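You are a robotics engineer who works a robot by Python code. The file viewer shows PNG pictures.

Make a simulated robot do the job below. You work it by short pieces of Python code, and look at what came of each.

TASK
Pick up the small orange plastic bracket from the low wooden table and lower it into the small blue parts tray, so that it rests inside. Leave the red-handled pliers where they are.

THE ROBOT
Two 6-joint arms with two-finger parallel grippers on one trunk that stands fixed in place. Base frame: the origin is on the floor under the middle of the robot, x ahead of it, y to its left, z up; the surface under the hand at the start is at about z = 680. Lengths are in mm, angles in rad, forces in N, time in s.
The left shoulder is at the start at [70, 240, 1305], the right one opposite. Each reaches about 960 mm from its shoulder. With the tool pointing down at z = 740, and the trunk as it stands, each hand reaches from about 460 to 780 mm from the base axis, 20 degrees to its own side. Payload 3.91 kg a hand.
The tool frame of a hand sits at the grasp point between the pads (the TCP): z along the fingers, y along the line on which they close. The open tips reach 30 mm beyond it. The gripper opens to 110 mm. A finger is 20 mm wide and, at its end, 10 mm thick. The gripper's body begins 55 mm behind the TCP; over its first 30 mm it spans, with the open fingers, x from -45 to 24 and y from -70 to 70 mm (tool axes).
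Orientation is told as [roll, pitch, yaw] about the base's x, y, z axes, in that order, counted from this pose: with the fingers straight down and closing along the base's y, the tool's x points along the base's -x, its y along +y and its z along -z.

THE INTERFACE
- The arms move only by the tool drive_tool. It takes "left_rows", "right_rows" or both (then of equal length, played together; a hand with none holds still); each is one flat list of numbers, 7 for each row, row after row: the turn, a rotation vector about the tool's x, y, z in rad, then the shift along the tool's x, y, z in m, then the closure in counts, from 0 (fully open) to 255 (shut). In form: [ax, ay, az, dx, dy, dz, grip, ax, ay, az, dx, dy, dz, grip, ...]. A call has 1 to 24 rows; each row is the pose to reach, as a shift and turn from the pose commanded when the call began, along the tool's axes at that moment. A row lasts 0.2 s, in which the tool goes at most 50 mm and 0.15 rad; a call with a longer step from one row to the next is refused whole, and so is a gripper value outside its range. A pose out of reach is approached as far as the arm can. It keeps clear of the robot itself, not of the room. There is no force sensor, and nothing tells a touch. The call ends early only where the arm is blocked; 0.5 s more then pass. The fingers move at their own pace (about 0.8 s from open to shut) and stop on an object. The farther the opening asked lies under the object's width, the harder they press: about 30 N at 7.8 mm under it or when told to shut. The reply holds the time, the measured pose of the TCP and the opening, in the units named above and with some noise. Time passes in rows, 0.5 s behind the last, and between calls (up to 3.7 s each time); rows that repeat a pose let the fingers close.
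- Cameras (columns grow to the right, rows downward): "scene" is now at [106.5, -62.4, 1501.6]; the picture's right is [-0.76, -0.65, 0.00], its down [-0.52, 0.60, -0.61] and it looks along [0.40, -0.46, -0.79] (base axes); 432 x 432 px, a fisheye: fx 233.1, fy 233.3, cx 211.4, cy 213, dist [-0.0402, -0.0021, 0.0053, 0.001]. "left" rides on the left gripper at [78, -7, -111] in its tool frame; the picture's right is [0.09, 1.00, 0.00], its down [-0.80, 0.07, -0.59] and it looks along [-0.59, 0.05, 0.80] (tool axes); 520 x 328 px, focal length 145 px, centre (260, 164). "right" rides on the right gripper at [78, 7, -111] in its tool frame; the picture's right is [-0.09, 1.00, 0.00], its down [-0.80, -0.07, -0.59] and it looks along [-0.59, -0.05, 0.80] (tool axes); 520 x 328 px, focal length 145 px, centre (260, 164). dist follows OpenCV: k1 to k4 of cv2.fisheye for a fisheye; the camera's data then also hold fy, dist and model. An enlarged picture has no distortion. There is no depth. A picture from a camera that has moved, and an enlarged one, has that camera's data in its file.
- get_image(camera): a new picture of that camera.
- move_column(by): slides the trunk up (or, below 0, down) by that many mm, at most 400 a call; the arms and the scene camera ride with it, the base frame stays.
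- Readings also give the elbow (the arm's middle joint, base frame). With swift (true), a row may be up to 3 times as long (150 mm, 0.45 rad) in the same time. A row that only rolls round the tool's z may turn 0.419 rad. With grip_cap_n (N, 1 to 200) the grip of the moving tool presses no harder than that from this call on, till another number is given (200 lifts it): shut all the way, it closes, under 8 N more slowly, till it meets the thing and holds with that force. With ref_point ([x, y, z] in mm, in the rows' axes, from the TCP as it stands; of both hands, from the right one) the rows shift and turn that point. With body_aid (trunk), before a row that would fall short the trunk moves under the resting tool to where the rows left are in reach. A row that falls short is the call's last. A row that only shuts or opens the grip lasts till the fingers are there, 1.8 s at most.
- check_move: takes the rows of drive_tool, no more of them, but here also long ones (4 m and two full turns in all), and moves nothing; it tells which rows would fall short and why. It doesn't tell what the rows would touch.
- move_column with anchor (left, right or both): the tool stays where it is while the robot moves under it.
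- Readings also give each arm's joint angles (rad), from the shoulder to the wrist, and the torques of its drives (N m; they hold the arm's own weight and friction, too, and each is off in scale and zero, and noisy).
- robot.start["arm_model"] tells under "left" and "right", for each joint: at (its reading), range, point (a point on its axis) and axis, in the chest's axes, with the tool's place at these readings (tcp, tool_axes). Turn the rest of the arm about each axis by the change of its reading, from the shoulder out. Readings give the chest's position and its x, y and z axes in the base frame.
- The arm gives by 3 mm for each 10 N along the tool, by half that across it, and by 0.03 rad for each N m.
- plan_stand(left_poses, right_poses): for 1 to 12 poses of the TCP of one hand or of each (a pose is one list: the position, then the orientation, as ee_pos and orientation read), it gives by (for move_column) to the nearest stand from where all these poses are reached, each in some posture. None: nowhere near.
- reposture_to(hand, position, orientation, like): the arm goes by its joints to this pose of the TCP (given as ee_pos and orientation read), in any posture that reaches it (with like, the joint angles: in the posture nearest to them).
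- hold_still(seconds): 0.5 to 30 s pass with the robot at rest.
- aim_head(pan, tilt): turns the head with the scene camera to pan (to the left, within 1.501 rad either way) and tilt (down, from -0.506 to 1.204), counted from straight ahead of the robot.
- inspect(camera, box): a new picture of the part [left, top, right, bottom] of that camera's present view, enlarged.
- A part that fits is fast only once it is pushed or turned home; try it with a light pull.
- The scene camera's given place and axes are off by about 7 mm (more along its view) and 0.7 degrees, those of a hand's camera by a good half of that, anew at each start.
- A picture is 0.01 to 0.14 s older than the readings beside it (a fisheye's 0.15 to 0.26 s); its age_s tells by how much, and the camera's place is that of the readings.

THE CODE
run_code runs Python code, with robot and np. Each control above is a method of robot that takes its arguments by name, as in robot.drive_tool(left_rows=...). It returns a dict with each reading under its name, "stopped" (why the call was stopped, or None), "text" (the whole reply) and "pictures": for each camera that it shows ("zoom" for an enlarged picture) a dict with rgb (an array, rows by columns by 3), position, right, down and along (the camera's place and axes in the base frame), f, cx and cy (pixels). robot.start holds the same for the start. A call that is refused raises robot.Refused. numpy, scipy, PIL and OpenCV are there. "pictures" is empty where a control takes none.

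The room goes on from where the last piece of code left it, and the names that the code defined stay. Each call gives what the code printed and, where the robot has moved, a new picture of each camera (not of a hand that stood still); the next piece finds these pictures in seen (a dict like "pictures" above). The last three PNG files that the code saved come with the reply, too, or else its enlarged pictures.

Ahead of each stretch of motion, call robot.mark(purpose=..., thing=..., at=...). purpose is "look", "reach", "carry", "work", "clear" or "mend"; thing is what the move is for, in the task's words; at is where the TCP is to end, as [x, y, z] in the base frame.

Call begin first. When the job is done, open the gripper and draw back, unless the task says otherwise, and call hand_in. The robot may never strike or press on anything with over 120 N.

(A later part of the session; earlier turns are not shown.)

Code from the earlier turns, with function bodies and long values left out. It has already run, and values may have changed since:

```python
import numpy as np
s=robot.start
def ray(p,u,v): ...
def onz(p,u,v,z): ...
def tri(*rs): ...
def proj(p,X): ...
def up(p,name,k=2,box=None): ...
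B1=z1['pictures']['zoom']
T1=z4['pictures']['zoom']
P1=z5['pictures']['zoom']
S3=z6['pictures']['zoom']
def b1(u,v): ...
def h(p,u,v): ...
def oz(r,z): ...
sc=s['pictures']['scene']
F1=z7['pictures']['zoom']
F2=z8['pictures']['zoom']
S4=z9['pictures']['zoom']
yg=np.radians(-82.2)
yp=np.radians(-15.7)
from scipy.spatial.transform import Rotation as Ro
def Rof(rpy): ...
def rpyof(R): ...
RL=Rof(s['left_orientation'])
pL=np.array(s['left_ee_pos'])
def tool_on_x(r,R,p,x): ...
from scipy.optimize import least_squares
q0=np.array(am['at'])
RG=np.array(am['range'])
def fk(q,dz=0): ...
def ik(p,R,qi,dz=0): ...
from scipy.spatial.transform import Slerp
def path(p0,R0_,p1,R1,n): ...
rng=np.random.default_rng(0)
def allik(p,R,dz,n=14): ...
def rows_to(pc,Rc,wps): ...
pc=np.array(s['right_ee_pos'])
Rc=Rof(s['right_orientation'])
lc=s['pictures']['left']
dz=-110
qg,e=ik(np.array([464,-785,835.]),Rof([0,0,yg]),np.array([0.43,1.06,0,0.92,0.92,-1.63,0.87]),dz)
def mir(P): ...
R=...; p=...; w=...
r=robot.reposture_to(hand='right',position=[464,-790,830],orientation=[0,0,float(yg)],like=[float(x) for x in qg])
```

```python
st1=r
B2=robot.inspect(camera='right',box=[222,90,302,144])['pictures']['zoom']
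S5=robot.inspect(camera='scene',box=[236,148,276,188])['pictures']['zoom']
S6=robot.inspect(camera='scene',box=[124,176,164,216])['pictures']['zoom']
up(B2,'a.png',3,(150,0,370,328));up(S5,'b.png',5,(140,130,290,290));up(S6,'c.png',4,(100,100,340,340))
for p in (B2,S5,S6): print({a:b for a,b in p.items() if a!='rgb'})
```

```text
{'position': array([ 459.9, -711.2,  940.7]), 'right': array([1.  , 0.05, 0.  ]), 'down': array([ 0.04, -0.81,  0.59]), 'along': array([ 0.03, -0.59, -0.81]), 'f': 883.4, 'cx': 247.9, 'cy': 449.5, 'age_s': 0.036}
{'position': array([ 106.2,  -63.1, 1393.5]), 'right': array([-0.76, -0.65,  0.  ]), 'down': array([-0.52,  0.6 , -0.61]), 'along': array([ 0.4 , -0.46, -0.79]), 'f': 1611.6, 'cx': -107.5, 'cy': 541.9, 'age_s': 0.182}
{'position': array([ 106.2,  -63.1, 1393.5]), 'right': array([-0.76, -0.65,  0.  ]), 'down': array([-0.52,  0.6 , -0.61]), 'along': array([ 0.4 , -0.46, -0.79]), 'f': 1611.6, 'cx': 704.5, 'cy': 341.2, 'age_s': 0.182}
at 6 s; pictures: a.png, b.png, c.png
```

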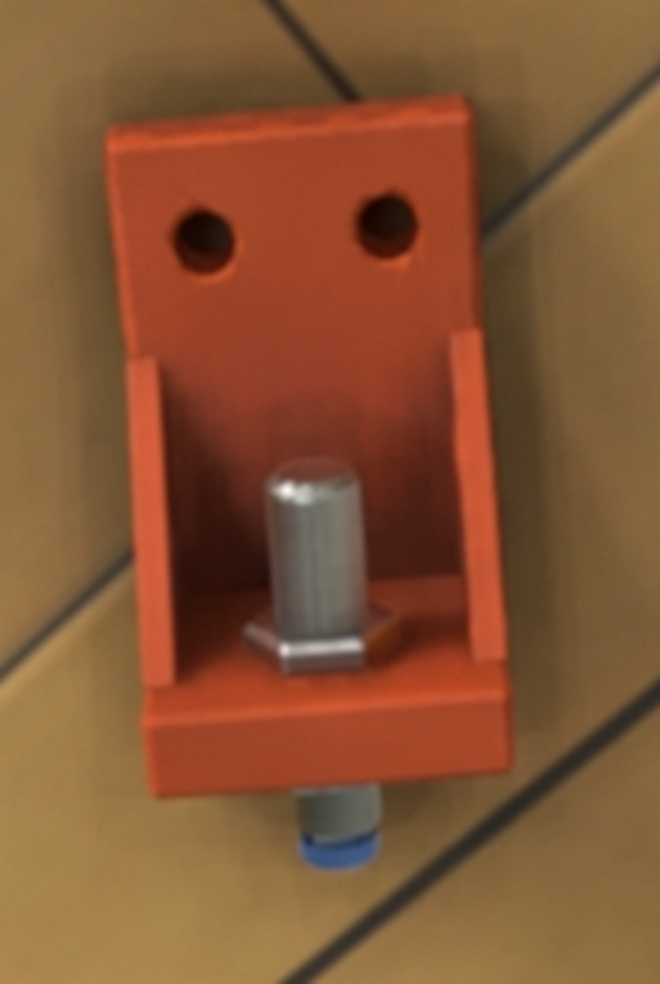

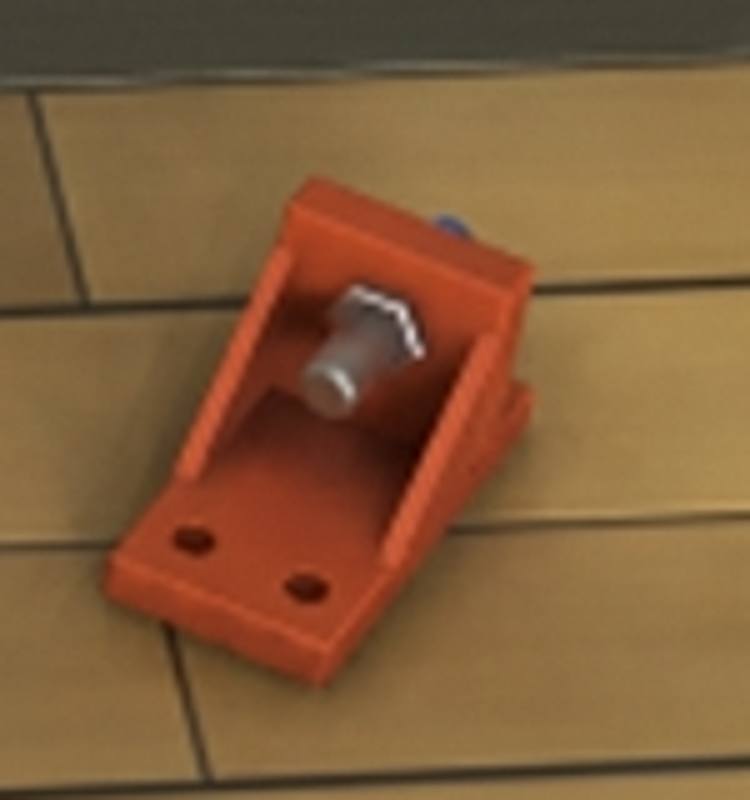

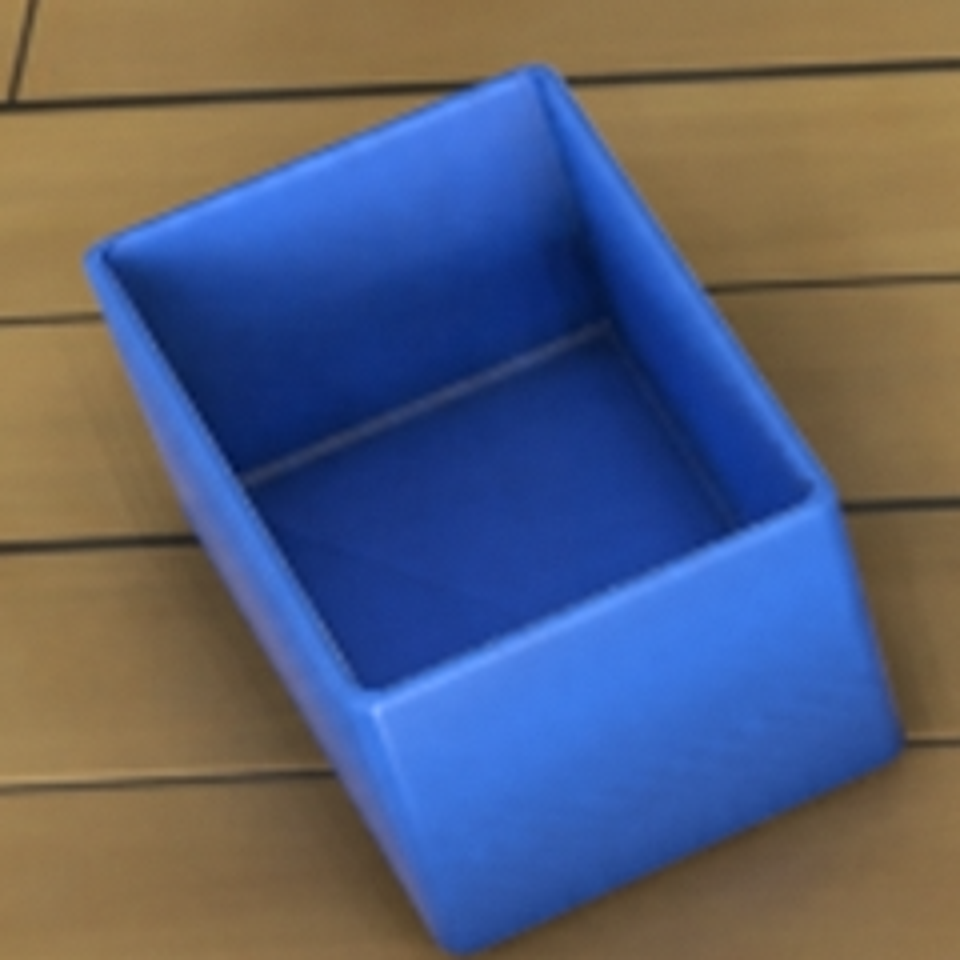

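```python
def cr(p,box,k):
    return lambda u,v: ray(p,box[0]+(u+.5)/k-.5,box[1]+(v+.5)/k-.5)
b2=cr(B2,(150,0),3);s5=cr(S5,(140,130),5);s6=cr(S6,(100,100),4)
np.set_printoptions(precision=1,suppress=True)
pairs={'holeL':((401,144),(204,241),(306,587)),'holeR':((455,217),(387,226),(194,540)),
'frontTopL':((420,99),(110,152),(326,652)),'frontTopR':((519,244),(470,120),(108,560)),
'frontBotL':((437,90),(110,128),(322,686)),'frontBotR':((537,232),(468,96),(105,592)),
'topRearL':((97,217),(153,798),(536,268)),'topRearR':((216,360),(513,769),(311,176)),
'topFrontL':((125,210),(145,724),(518,297)),'topFrontR':((243,353),(509,697),(288,206)),
'gussetLowL':((338,122),(142,357),(392,562)),'gussetHiL':((160,198),(158,685),(489,335)),
'blue':((133,277),(340,858),(450,225))}
for k,(a,b,c) in pairs.items():
    x,e=tri(b1(*a),b2(*b));x2,e2=tri(s5(*c),b2(*b));print(k,x,round(e[0],1),x2,round(e2[0],1))
print('joint',tri(b1(553,83),ray(B2,150+0,0))[0])
# finger tips in this camera
Fa=robot.inspect(camera='right',box=[160,120,360,210])['pictures']['zoom'];up(Fa,'a.png',2)
```

```text
holeL [ 453.9 -771.8  695.1] 1.9 [ 455.7 -768.3  704.6] 0.0
holeR [ 469.8 -769.6  695.4] 2.0 [ 471.1 -766.2  704.8] 0.1
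frontTopL [ 445.8 -765.1  693. ] 1.5 [ 447.8 -761.9  702.9] 0.3
frontTopR [ 476.5 -760.5  695.2] 1.7 [ 477.8 -757.8  703.3] 0.5
frontBotL [ 445.6 -763.9  689.4] 1.5 [ 447.3 -761.2  698. ] 0.0
frontBotR [ 476.4 -759.5  690.4] 1.7 [ 477.4 -757.1  698.7] 0.1
topRearL [ 451.8 -812.4  721.8] 1.5 [ 452.9 -806.7  732.6] 0.4
topRearR [ 482.9 -807.9  722.4] 1.9 [ 483.1 -801.7  734.2] 0.1
topFrontL [ 450.7 -805.3  722.6] 1.8 [ 451.9 -800.4  732.5] 0.8
topFrontR [ 481.7 -801.   723.1] 2.0 [ 482.2 -795.6  733.7] 0.1
gussetLowL [ 448.7 -782.3  694. ] 1.8 [ 450.2 -778.3  705.1] 0.5
gussetHiL [ 451.7 -804.3  715.9] 1.6 [ 453.2 -798.8  726.9] 0.1
blue [ 468.6 -821.9  713.2] 2.1 [ 469.4 -814.8  725.5] 0.3
joint [ 442.2 -750.2  684.7]
at 6 s; pictures: a.png
```

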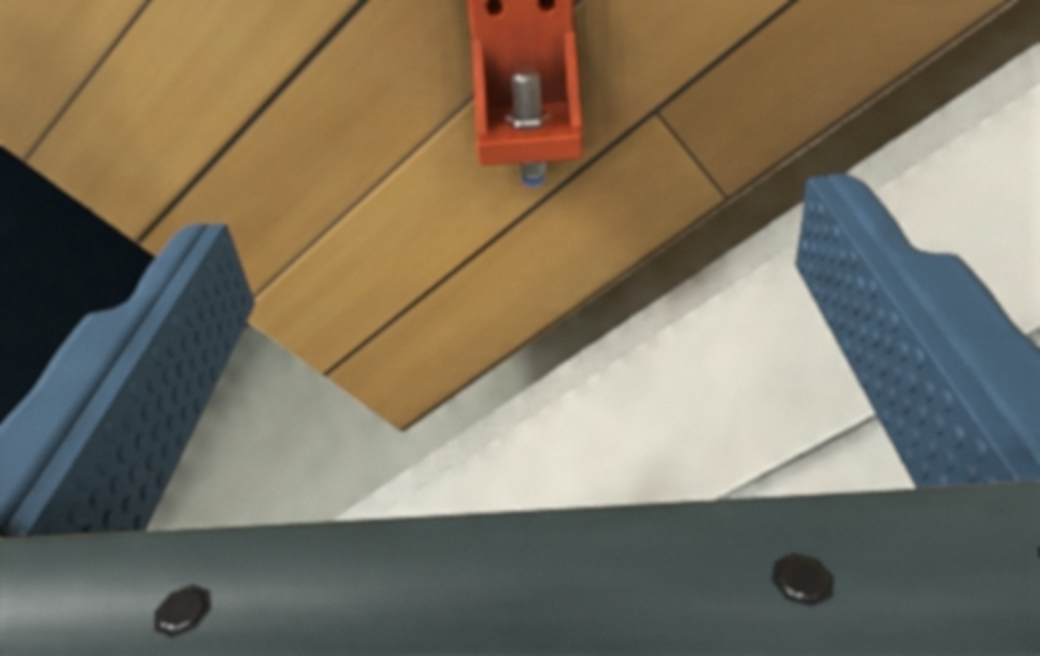

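```python
Fs=robot.inspect(camera='scene',box=[238,118,286,166])['pictures']['zoom'];up(Fs,'a.png',2)
FL=robot.inspect(camera='right',box=[165,130,225,180])['pictures']['zoom'];up(FL,'b.png',2)
FR=robot.inspect(camera='right',box=[295,122,355,172])['pictures']['zoom'];up(FR,'c.png',2)
```

```text
at 6 s; pictures: a.png, b.png, c.png
```

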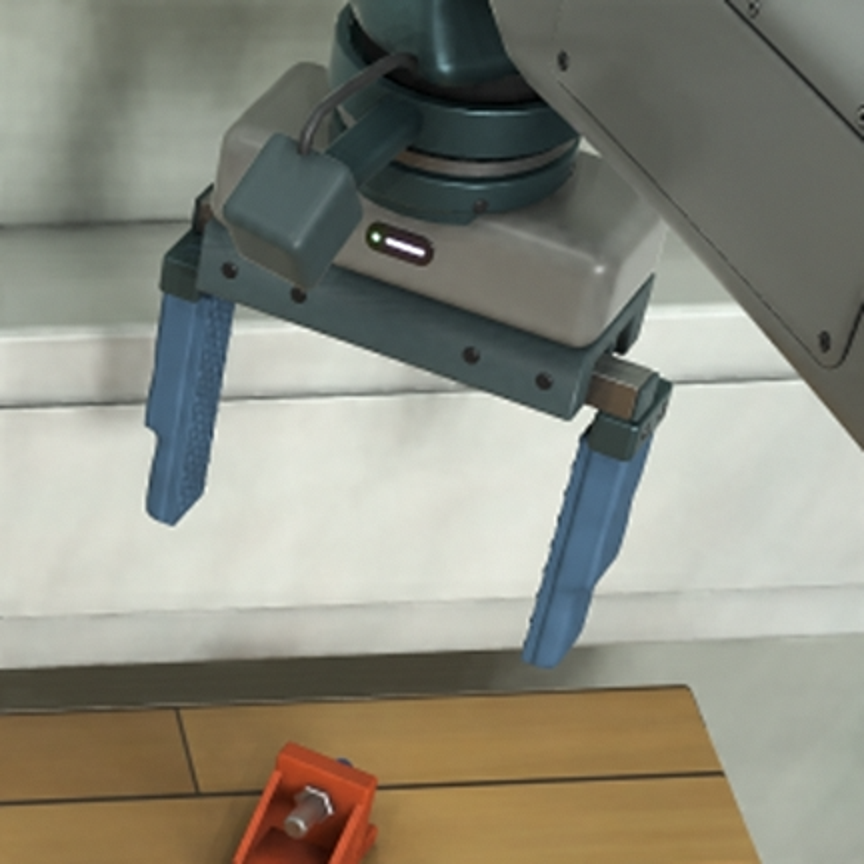

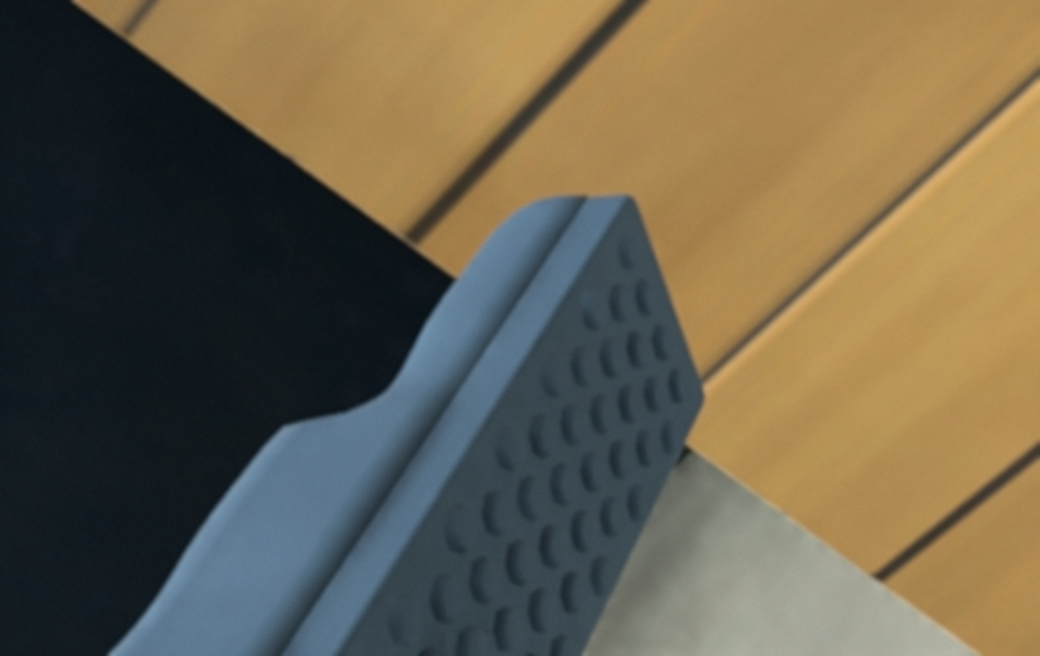

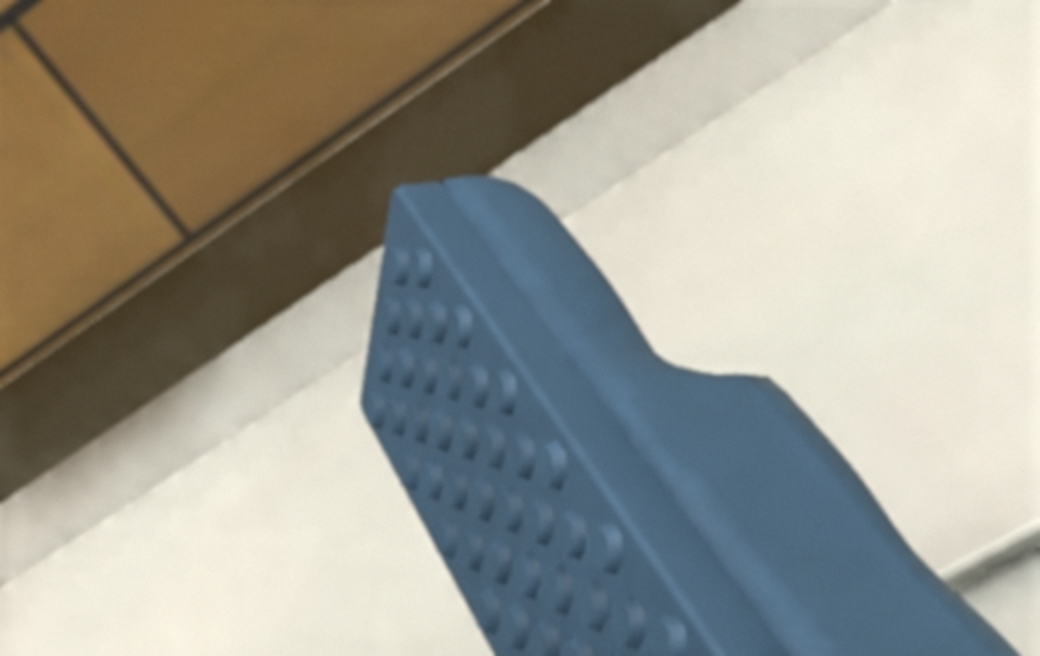

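```python
def px(box,k,u,v): return (box[0]+(u+.5)/k-.5,box[1]+(v+.5)/k-.5)
H=lambda u,v:px((0,0),2,u,v)
obs=[] # cam, pic, uv, name or fixed point
def tp(st,v): return np.array(st['right_ee_pos'])+Rof(st['right_orientation'])@np.array(v,float)
W=9.7;G=55.4
obs+=[('s',Fs,H(174,525),tp(st1,[W,G,30])),('s',Fs,H(204,492),tp(st1,[-W,G,30])),('s',Fs,H(523,660),tp(st1,[W,-G,30])),
('s',F1,H(624,391),tp(s,[-W,-G,30])),('s',F1,H(696,434),tp(s,[W,-G,30])),
('r',FL,H(632,196),tp(st1,[W,-G,30])),('r',FL,H(705,397),tp(st1,[-W,-G,30])),('r',FR,H(395,187),tp(st1,[W,G,30])),('r',FR,H(361,402),tp(st1,[-W,G,30]))]
for k,(a,b,c) in pairs.items():
    if k=='blue': continue
    obs+=[('r',B1,px((140,90),3,*a),k),('r',B2,px((150,0),3,*b),k),('s',S5,px((140,130),5,*c),k)]
obs+=[('s',S3,H(420,438),'holeL'),('s',S3,H(379,418),'holeR')]
obs+=[('r',Fa,H(403,430),'T_c'),('s',Fs,H(690,686),'T_c'),('s',S3,H(797,217),'T_c'),
('r',Fa,H(657,114),'T_j1'),('s',Fs,H(197,793),'T_j1'),('r',B1,(278,218),'T_j1'),
('r',Fa,H(725,197),'T_j2'),('s',Fs,H(178,709),'T_j2'),('r',B1,(261,262),'T_j2'),
('r',B1,px((140,90),3,553,83),'T_j3'),('s',S3,H(384,511),'T_j3'),('s',S5,px((140,130),5,210,781),'T_j3'),
('r',B1,(353,56),'T_j4'),('s',S3,H(408,615),'T_j4'),
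('r',T1,H(832,282),'T_j5'),('r',T1,H(248,28),'T_j6'),('r',T1,H(151,119),'T_j7')][:-3]
for n,a,b,c in [('rim_a',(430,254),(590,452),(826,490)),('rim_b',(666,290),(385,553),(372,705)),('rim_d',(338,490),(456,247),(543,66)),('T_bot_a',(406,130),(621,560),(903,745)),('T_bot_b',(625,160),(420,658),(455,957))]:
    obs+=[('r',T1,H(*a),n),('s',S4,H(*b),n),('s',S6,px((100,100),4,*c),n)]
obs+=[('r',P1,H(695,452),'pl'),('s',F1,H(413,849),'pl')]
def corr(p,c):
    M=np.array([p['right'],p['down'],p['along']]).T
    M2=M@Ro.from_rotvec(c[3:]/1000).as_matrix()
    q=dict(p);q.update(position=p['position']+M@c[:3],right=M2[:,0],down=M2[:,1],along=M2[:,2]);return q
def BA(obs):
    names=sorted({o[3] for o in obs if isinstance(o[3],str)})
    X0=[]
    for n in names:
        x=tri(*[ray(o[1],*o[2]) for o in obs if isinstance(o[3],str) and o[3]==n])[0]
        if not 660<x[2]<770: x=oz([ray(o[1],*o[2]) for o in obs if isinstance(o[3],str) and o[3]==n][0],690)
        X0.append(x)
    def f(x):
        c={'s':x[:6],'r':x[6:12]};zt=x[12];X=x[13:].reshape(-1,3);res=[]
        for cam,p,uv,n in obs:
            P=X[names.index(n)] if isinstance(n,str) else n
            pp=corr(p,c[cam]);d=np.linalg.norm(P-pp['position'])
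            sig=np.hypot(0.8,p['f']*((0.6 if cam=='s' else 0.2)/d+0.0012))
            res+=list((proj(pp,P)-uv)/sig)
        res+=list(x[:6]/[4,4,7,7,7,7])+list(x[6:12]/[2.5,2.5,4,4,4,4])
        res+=[(X[i,2]-zt)/0.7 for i,n in enumerate(names) if n.startswith('T_')]
        return np.array(res)
    r=least_squares(f,np.r_[np.zeros(12),685,np.ravel(X0)],loss='soft_l1')
    sd=np.sqrt(np.diag(np.linalg.inv(r.jac.T@r.jac)))
    return r.x,dict(zip(names,r.x[13:].reshape(-1,3))),sd,r
x,PX,sd,rr=BA(obs)
print(x[:13],sd[:13],np.sqrt(np.mean(rr.fun**2)),np.abs(rr.fun).max())
for k,v in PX.items(): print(k,v)
cs,crr=x[:6],x[6:12]
R1=Rof(st1['right_orientation']);p1=np.array(st1['right_ee_pos'])
for P,L in ((FL,[(632,196),(520,210),(390,385),(283,427),(200,535),(115,650)]),(FR,[(395,187),(530,192),(655,355),(768,378),(915,555)])):
    for uv in L: print(uv,tool_on_x(h(corr(P,crr),*uv),R1,p1,9.7),tool_on_x(h(corr(P,crr),*uv),R1,p1,8))
```

```text
[ -0.4   4.2   2.1  -8.    1.3  -7.1   1.1  -4.7   9.8  -2.8  -1.1  -1.7
 677.3] [2.2 2.8 3.2 3.3 2.3 2.9 0.3 0.5 0.5 2.7 1.5 2.1 2.3] 0.37191856722773464 2.4551622727149573
T_bot_a [ 641.1 -357.9  677.4]
T_bot_b [ 658.8 -293.2  677.3]
T_c [ 419.4 -963.6  677.3]
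T_j1 [ 513.  -807.4  677.3]
T_j2 [ 543.5 -837.2  677.3]
T_j3 [ 449.5 -743.6  677.3]
T_j4 [ 416.  -709.3  677.3]
frontBotL [ 447.9 -765.5  679.3]
frontBotR [ 478.9 -761.3  679.7]
frontTopL [ 448.1 -766.6  683.2]
frontTopR [ 478.9 -762.2  684.5]
gussetHiL [ 454.  -805.1  707. ]
gussetLowL [ 451.  -783.5  684.7]
holeL [ 456.3 -773.2  685.2]
holeR [ 472.2 -771.1  685.2]
pl [ 453.2 -498.7  690.9]
rim_a [ 639.3 -357.2  733.5]
rim_b [ 655.7 -293.6  735.2]
rim_d [ 733.6 -384.5  731.8]
topFrontL [ 453.  -806.1  713.7]
topFrontR [ 484.1 -802.   713.8]
topRearL [ 454.  -813.1  713. ]
topRearR [ 485.2 -808.8  713.3]
(632, 196) [  9.7 -55.3  29.5] [  8.  -56.9  32.8]
(520, 210) [  9.7 -63.8  28.7] [  8.  -65.6  31.9]
(390, 385) [  9.7 -64.    5.3] [  8.  -65.9   8. ]
(283, 427) [  9.7 -69.5   1.2] [  8.  -71.4   3.8]
(200, 535) [  9.7 -69.4  -9.9] [  8.  -71.4  -7.6]
(115, 650) [  9.7 -69.1 -20.1] [  8.  -71.1 -18. ]
(395, 187) [ 9.7 55.3 29.4] [ 8.  56.5 32.6]
(530, 192) [ 9.7 64.1 27. ] [ 8.  65.6 30.2]
(655, 355) [ 9.7 63.7  4.2] [ 8.  65.1  6.8]
(768, 378) [ 9.7 69.   0.7] [ 8.  70.6  3.2]
(915, 555) [  9.7  68.6 -17.3] [  8.   70.2 -15.2]
at 6 s; pictures: none, as the robot has not moved
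```

```python
cmd={'p':np.array([464,-790,830.]),'R':Rof([0,0,yg]),'g':0}
def cnt(mm): return float(np.clip(255*(1-mm/110),0,255))
def go(wps,check=False,**kw):
    rows=rows_to(cmd['p'],cmd['R'],wps)
    if check: return robot.check_move(right_rows=rows)['text']
    r=robot.drive_tool(right_rows=rows,**kw)
    cmd.update(p=np.array(wps[-1][0],float),R=wps[-1][1],g=wps[-1][2])
    print(r['stopped'],r['t'],r['right_ee_pos'],r['right_orientation'],r['right_finger_gap'],r['right_joint angles'],r['right_joint torques'])
    return r
def line(p1,R1,g,n):
    sl=Slerp([0,1],Ro.from_matrix([cmd['R'],R1]));out=[]
    for t in np.linspace(0,1,n+1)[1:]:
        e=0.5-0.5*np.cos(np.pi*t);out.append((cmd['p']+(np.array(p1)-cmd['p'])*e,sl(min(e,1)).as_matrix(),g))
    return out
w=line([468,-804,744],Rof([0,0,yg]),cnt(54),6)
print(go(w,check=True))
robot.mark(purpose='reach',thing='small orange plastic bracket',at=[468,-804,744])
st2=go(w)
B3=robot.inspect(camera='right',box=[200,95,320,200])['pictures']['zoom'];up(B3,'a.png',3,(70,0,450,328))
S7=robot.inspect(camera='scene',box=[238,142,278,182])['pictures']['zoom'];up(S7,'b.png',4,(90,80,330,330))
```

```text
every row is in reach
None 7.4 [467.6, -804.7, 744.1] [-0.004, 0.003, -1.433] 54.4 [0.461, 0.944, 0.0, 0.709, 0.819, -1.463, 0.766] [11.09, 19.3, 0.06, 5.7, 0.14, 0.09, -0.05]
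at 7 s; pictures: scene, right, a.png, b.png
```

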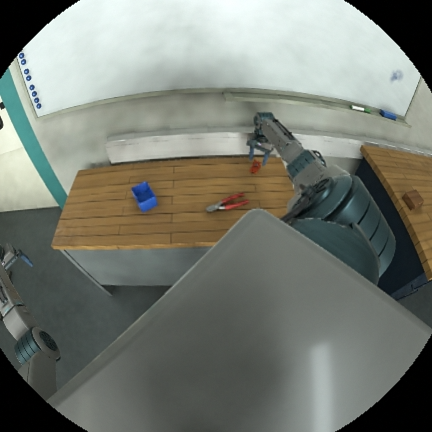

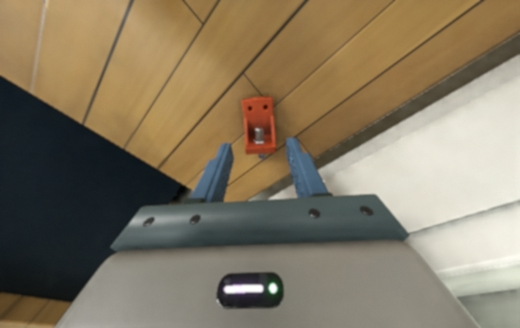

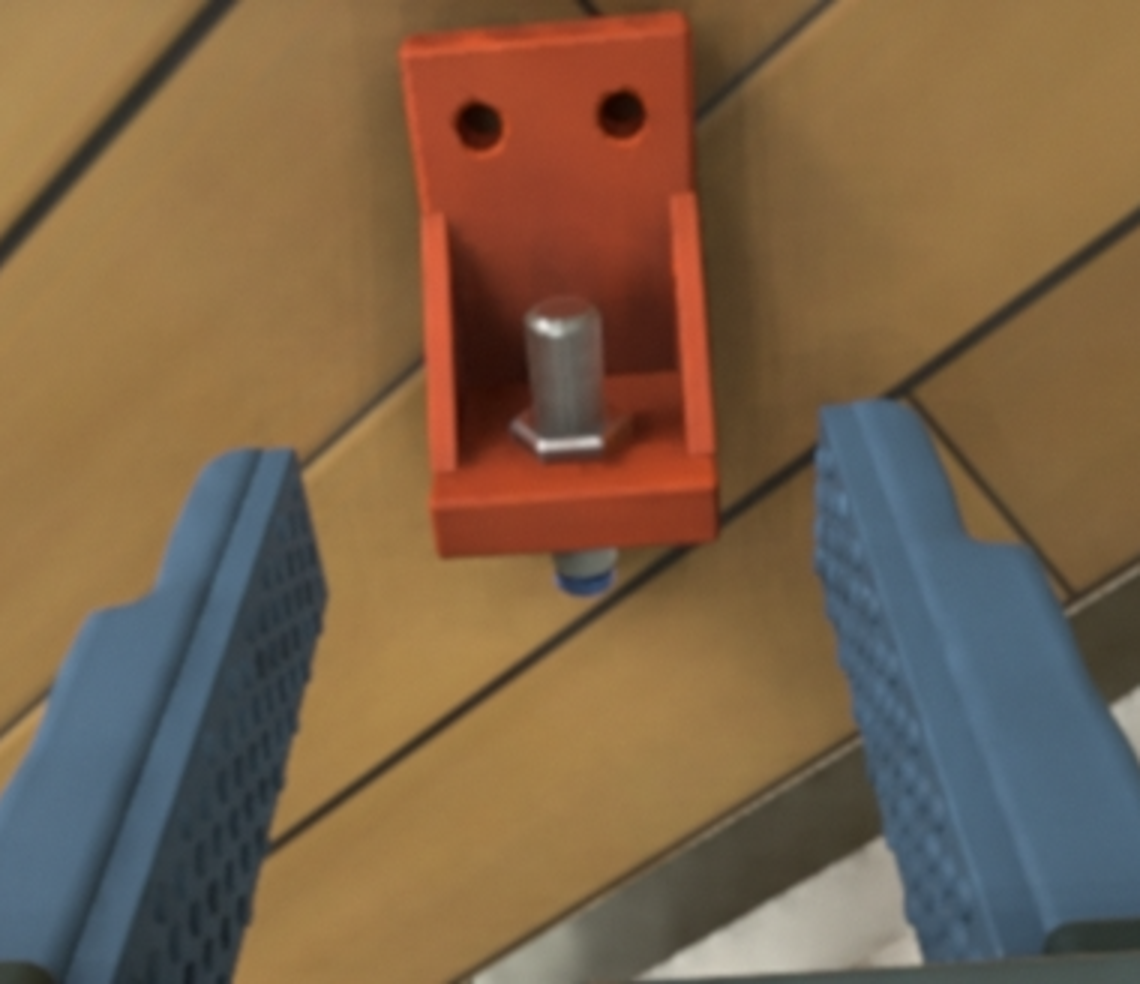

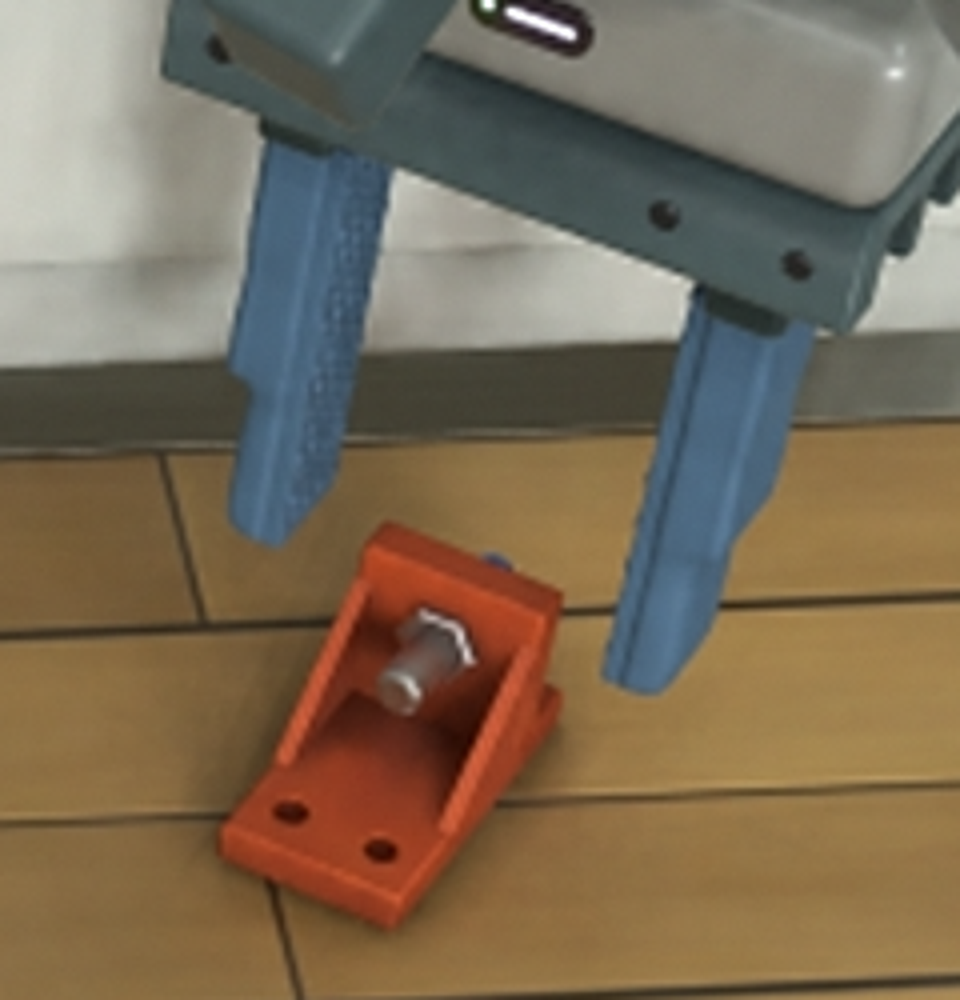

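```python
obs=[o for o in obs if isinstance(o[3],str)]
Fg=lambda st,sx,sy:(st,sx,sy)
obs+=[('s',Fs,H(174,525),Fg(st1,1,1)),('s',Fs,H(204,492),Fg(st1,-1,1)),('s',Fs,H(523,660),Fg(st1,1,-1)),
('s',F1,H(624,391),Fg(s,-1,-1)),('s',F1,H(696,434),Fg(s,1,-1)),
('r',FL,H(632,196),Fg(st1,1,-1)),('r',FL,H(705,397),Fg(st1,-1,-1)),('r',FR,H(395,187),Fg(st1,1,1)),('r',FR,H(361,402),Fg(st1,-1,1))]
p3=lambda u,v:px((70,0),3,u,v);p7=lambda u,v:px((90,80),4,u,v)
obs+=[('r',B3,p3(295,449),Fg(st2,1,-1)),('r',B3,p3(328,598),Fg(st2,-1,-1)),('r',B3,p3(820,408),Fg(st2,1,1)),('r',B3,p3(814,562),Fg(st2,-1,1)),
('s',S7,p7(280,549),Fg(st2,1,1)),('s',S7,p7(334,486),Fg(st2,-1,1)),('s',S7,p7(603,683),Fg(st2,1,-1))]
for k,a,b in [('holeL',(479,125),(381,850)),('holeR',(622,114),(290,811)),('topRearL',(440,557),(564,594)),('topRearR',(719,540),(384,521)),('topFrontL',(432,506),(549,618)),('topFrontR',(716,486),(364,546)),('gussetLowL',(433,213),(449,833)),('gussetHiL',(445,470),(526,649)),('frontTopL',(404,57),(396,901)),('frontTopR',(686,34),(221,828)),('T_j1',(910,393),(204,621)),('T_j2',(1073,597),(162,454))]:
    obs+=[('r',B3,p3(*a),k),('s',S7,p7(*b),k)]
def BA(obs):
    names=sorted({o[3] for o in obs if isinstance(o[3],str)})
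    X0=[]
    for n in names:
        rs=[ray(o[1],*o[2]) for o in obs if isinstance(o[3],str) and o[3]==n]
        x=PX[n] if n in PX else tri(*rs)[0]
        X0.append(x)
    def f(x):
        c={'s':x[:6],'r':x[6:12]};zt=x[12];W,G,Z=x[13:16];X=x[16:].reshape(-1,3);res=[]
        for cam,p,uv,n in obs:
            P=X[names.index(n)] if isinstance(n,str) else tp(n[0],[n[1]*W,n[2]*(n[0]['right_finger_gap']/2+G),Z])
            pp=corr(p,c[cam]);d=np.linalg.norm(P-pp['position'])
            sig=np.hypot(0.8,p['f']*((0.6 if cam=='s' else 0.2)/d+0.0012))
            res+=list((proj(pp,P)-uv)/sig)
        res+=list(x[:6]/[4,4,7,7,7,7])+list(x[6:12]/[2.5,2.5,4,4,4,4])+[(W-9.7)/.7,(G-.3)/.6,(Z-30)/2]
        res+=[(X[i,2]-zt)/0.7 for i,n in enumerate(names) if n.startswith('T_')]
        return np.array(res)
    r=least_squares(f,np.r_[np.zeros(12),680,9.7,.3,30,np.ravel(X0)],loss='soft_l1')
    sd=np.sqrt(np.diag(np.linalg.inv(r.jac.T@r.jac)))
    return r.x,dict(zip(names,r.x[16:].reshape(-1,3))),sd,r
x,PX,sd,rr=BA(obs)
print(x[:16],sd[:16],np.sqrt(np.mean(rr.fun**2)),np.abs(rr.fun).max())
R2=Rof(st2['right_orientation']);p2=np.array(st2['right_ee_pos'])
for k,v in PX.items(): print(k,v,R2.T@(v-p2))
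cs,crr=x[:6],x[6:12]
s6c=cr(corr(S6,cs),(100,100),4)
zr=np.mean([PX[k][2] for k in ('rim_a','rim_b','rim_d')])
I=[oz(s6c(*uv),zr) for uv in [(812,490),(366,693),(103,256),(535,78)]]
O=[oz(s6c(*uv),zr) for uv in [(836,495),(366,716),(82,255),(545,60)]]
for Q in (I,O): print(np.array(Q),[round(np.linalg.norm(Q[i]-Q[(i+1)%4]),1) for i in range(4)])
```

```text
[  0.2   2.7  -1.1  -8.1   0.4  -6.7   0.6  -3.4   6.6  -3.8   1.1  -1.5
 680.4   9.6   0.8  27.5] [2.2 2.9 3.6 2.8 2.3 2.4 0.3 1.9 2.7 1.7 1.4 1.8 3.8 0.2 0.3 3.2] 0.3477346820222411 1.6441332279951688
T_bot_a [ 641.3 -357.2  680.5] [419.2 233.7  63.9]
T_bot_b [ 658.9 -292.3  680.4] [481.1 260.2  64.1]
T_c [ 419.5 -963.3  680.3] [-150.7  -69.2   63.6]
T_j1 [ 513.4 -806.6  680.5] [-8.3 45.3 63.4]
T_j2 [ 543.9 -837.1  680.4] [-42.8  71.4  63.3]
T_j3 [ 449.4 -743.   680.4] [63.4 -9.3 63.9]
T_j4 [ 416.  -708.7  680.4] [102.  -37.7  64.1]
frontBotL [ 447.9 -765.   682.2] [ 41.8 -13.9  62.1]
frontBotR [ 478.9 -760.8  682.7] [41.8 17.5 61.5]
frontTopL [ 448.1 -766.2  686.2] [ 40.6 -13.8  58.1]
frontTopR [ 478.9 -762.   687.1] [40.6 17.3 57.1]
gussetHiL [ 454.1 -804.8  709.7] [  1.6 -13.2  34.5]
gussetLowL [ 451.1 -783.1  687.5] [ 23.4 -13.2  56.8]
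holeL [ 456.4 -772.7  688. ] [33.  -6.5 56.3]
holeR [ 472.4 -770.6  688.1] [32.9  9.6 56.1]
pl [ 453.4 -498.5  693.1] [305.1  28.2  51.8]
rim_a [ 639.3 -356.5  736.9] [420.4 231.6   7.5]
rim_b [ 655.6 -292.9  738.8] [481.2 256.5   5.8]
rim_d [ 733.5 -383.8  735.4] [380.4 321.2   8.6]
topFrontL [ 453.1 -805.9  716.1] [  0.7 -14.4  28.1]
topFrontR [ 484.2 -801.6  716.3] [ 0.7 17.  27.7]
topRearL [ 454.1 -812.8  715.7] [ -6.2 -14.4  28.4]
topRearR [ 485.4 -808.4  716.1] [-6.2 17.2 27.9]
[[ 641.9 -355.8  737. ]
 [ 658.8 -294.   737. ]
 [ 748.9 -319.4  737. ]
 [ 731.1 -380.9  737. ]] [np.float64(64.0), np.float64(93.6), np.float64(64.0), np.float64(92.6)]
[[ 638.8 -357.3  737. ]
 [ 655.6 -291.5  737. ]
 [ 751.2 -317.6  737. ]
 [ 732.9 -384.1  737. ]] [np.float64(67.9), np.float64(99.1), np.float64(69.0), np.float64(97.8)]
at 7 s; pictures: none, as the robot has not moved
```

```python
pg=p2+R2@np.array([0,1.4,12.0]);print(pg)
Rg=Rof([0,0,yg])
robot.mark(purpose='reach',thing='small orange plastic bracket',at=[float(v) for v in pg])
w=line(pg,Rg,cnt(54),2)+[(pg,Rg,255)]
st3=go(w,grip_cap_n=22)
B4=robot.inspect(camera='right',box=[200,90,320,195])['pictures']['zoom'];up(B4,'a.png',3,(70,0,450,328))
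S8=robot.inspect(camera='scene',box=[238,142,278,182])['pictures']['zoom'];up(S8,'b.png',4,(90,80,330,330))
```

```text
[ 468.9 -804.5  732.1]
None 10.4 [468.9, -803.8, 730.5] [-0.004, 0.003, -1.433] 31.4 [0.478, 0.925, 0.0, 0.667, 0.798, -1.436, 0.747] [11.41, 20.13, -0.04, 5.92, 0.24, 0.0, -0.06]
at 10 s; pictures: scene, right, a.png, b.png
```

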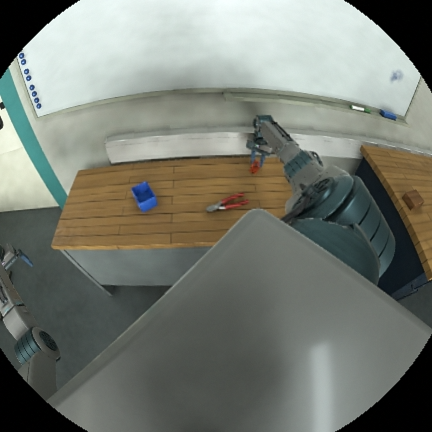

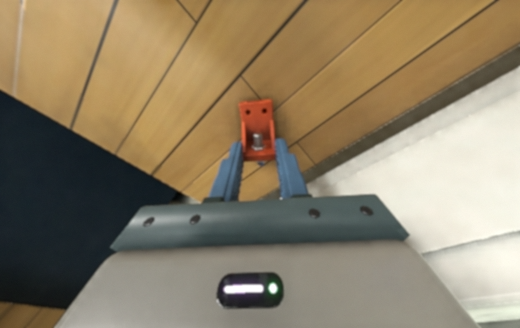

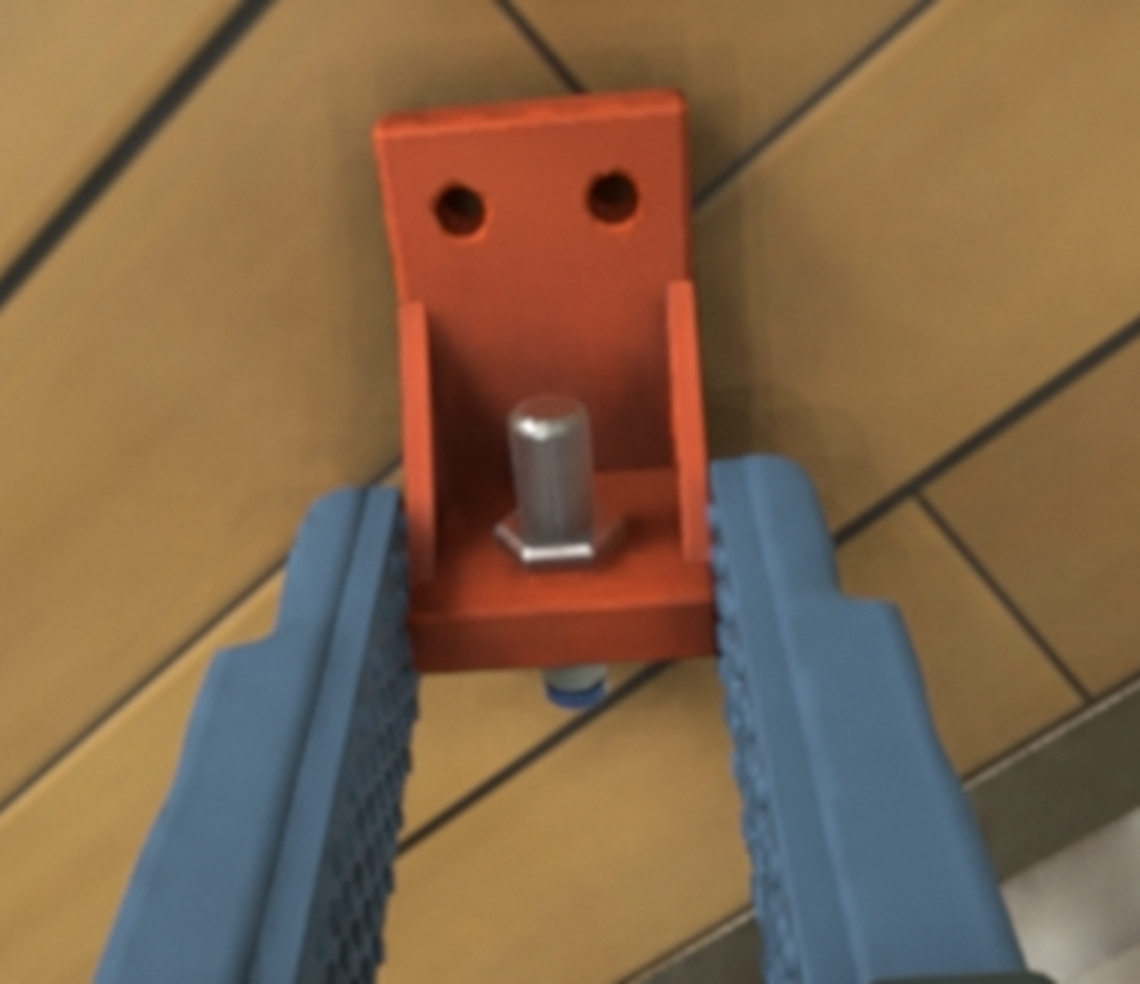

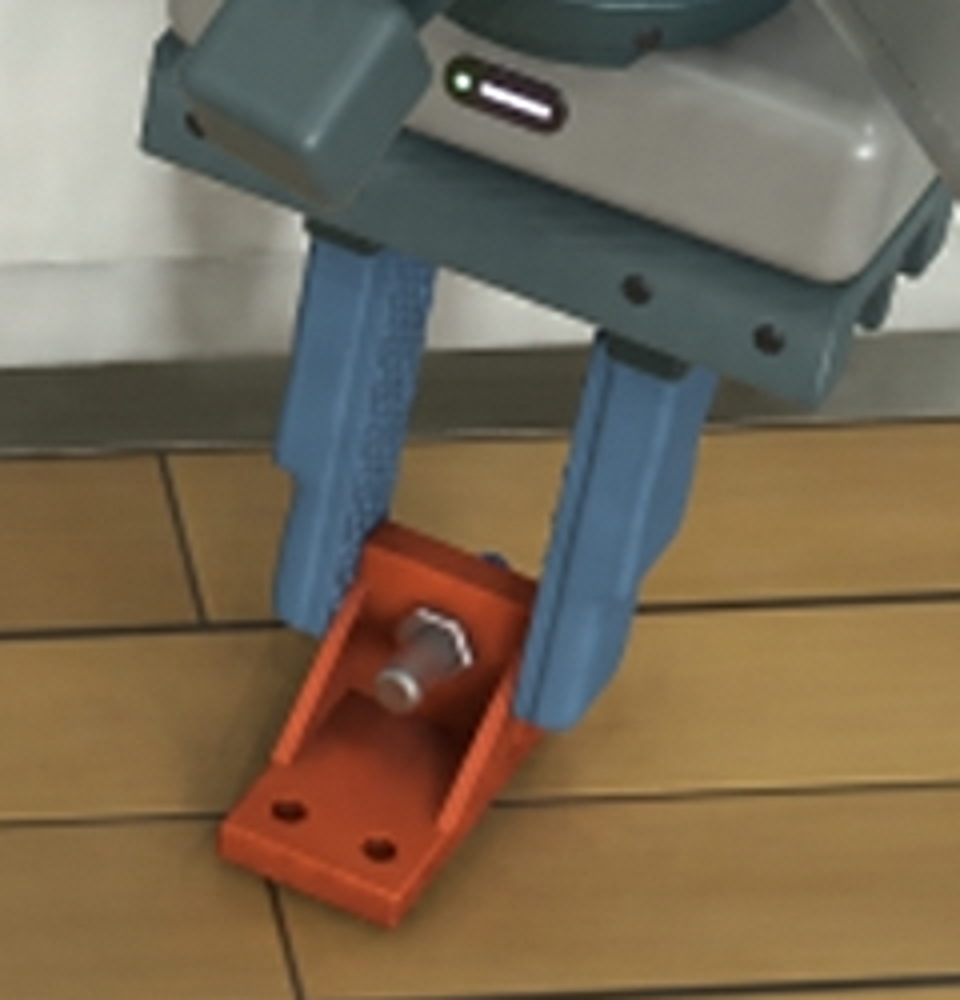

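```python
Rp=Rof([0,0,yp])
pa=np.array([704.5,-340.2,806.])
ctrl=np.array([cmd['p'],cmd['p']+[0,0,95],cmd['p']+[10,25,110],pa+[-60,-120,25],pa])
from scipy.special import comb
tt=np.linspace(0,1,600);Bz=sum(comb(4,i)*((1-tt)**(4-i)*tt**i)[:,None]*ctrl[i] for i in range(5))
L=np.r_[0,np.cumsum(np.linalg.norm(np.diff(Bz,axis=0),axis=1))]
n=20;w=[]
for t in np.linspace(0,1,n+1)[1:]:
    e=0.5-0.5*np.cos(np.pi*t);d=e*L[-1]
    p=np.array([np.interp(d,L,Bz[:,k]) for k in range(3)])
    a=np.clip((d-25)/(L[-1]-25),0,1)
    w.append((p,Rof([0,0,yg+(yp-yg)*a]),255))
print(np.array([a[0] for a in w]))
c=go(w,check=True);print(c)
if c.startswith('every row'):
    robot.mark(purpose='carry',thing='small orange plastic bracket',at=[float(v) for v in pa])
    st4=go(w)
    B5=robot.inspect(camera='right',box=[195,70,325,190])['pictures']['zoom'];up(B5,'a.png',3,(70,0,450,328))
    S9=robot.inspect(camera='scene',box=[122,168,168,214])['pictures']['zoom'];up(S9,'b.png',3,(50,0,380,400))
```

```text
[[ 468.9 -804.5  735.6]
 [ 469.1 -804.2  746.2]
 [ 469.9 -802.4  763.4]
 [ 473.6 -794.7  785.3]
 [ 483.2 -775.1  804.5]
 [ 497.7 -746.4  816.4]
 [ 514.8 -712.5  823.1]
 [ 533.7 -675.4  826.8]
 [ 553.6 -636.2  828.3]
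 [ 574.1 -596.1  828.3]
 [ 594.7 -555.9  827.3]
 [ 614.7 -516.8  825.4]
 [ 633.7 -479.6  823. ]
 [ 651.2 -445.4  820.1]
 [ 666.7 -414.9  817.1]
 [ 680.  -388.8  813.9]
 [ 690.6 -367.9  810.9]
 [ 698.3 -352.6  808.4]
 [ 702.9 -343.3  806.6]
 [ 704.5 -340.2  806. ]]
every row is in reach
None 15.5 [704.9, -340.2, 804.9] [-0.001, -0.001, -0.278] 31.4 [0.726, 0.173, 0.0, 1.148, 0.134, -1.878, 0.202] [22.78, 2.47, 0.07, 7.69, 0.23, 0.09, -0.13]
at 15 s; pictures: scene, right, a.png, b.png
```

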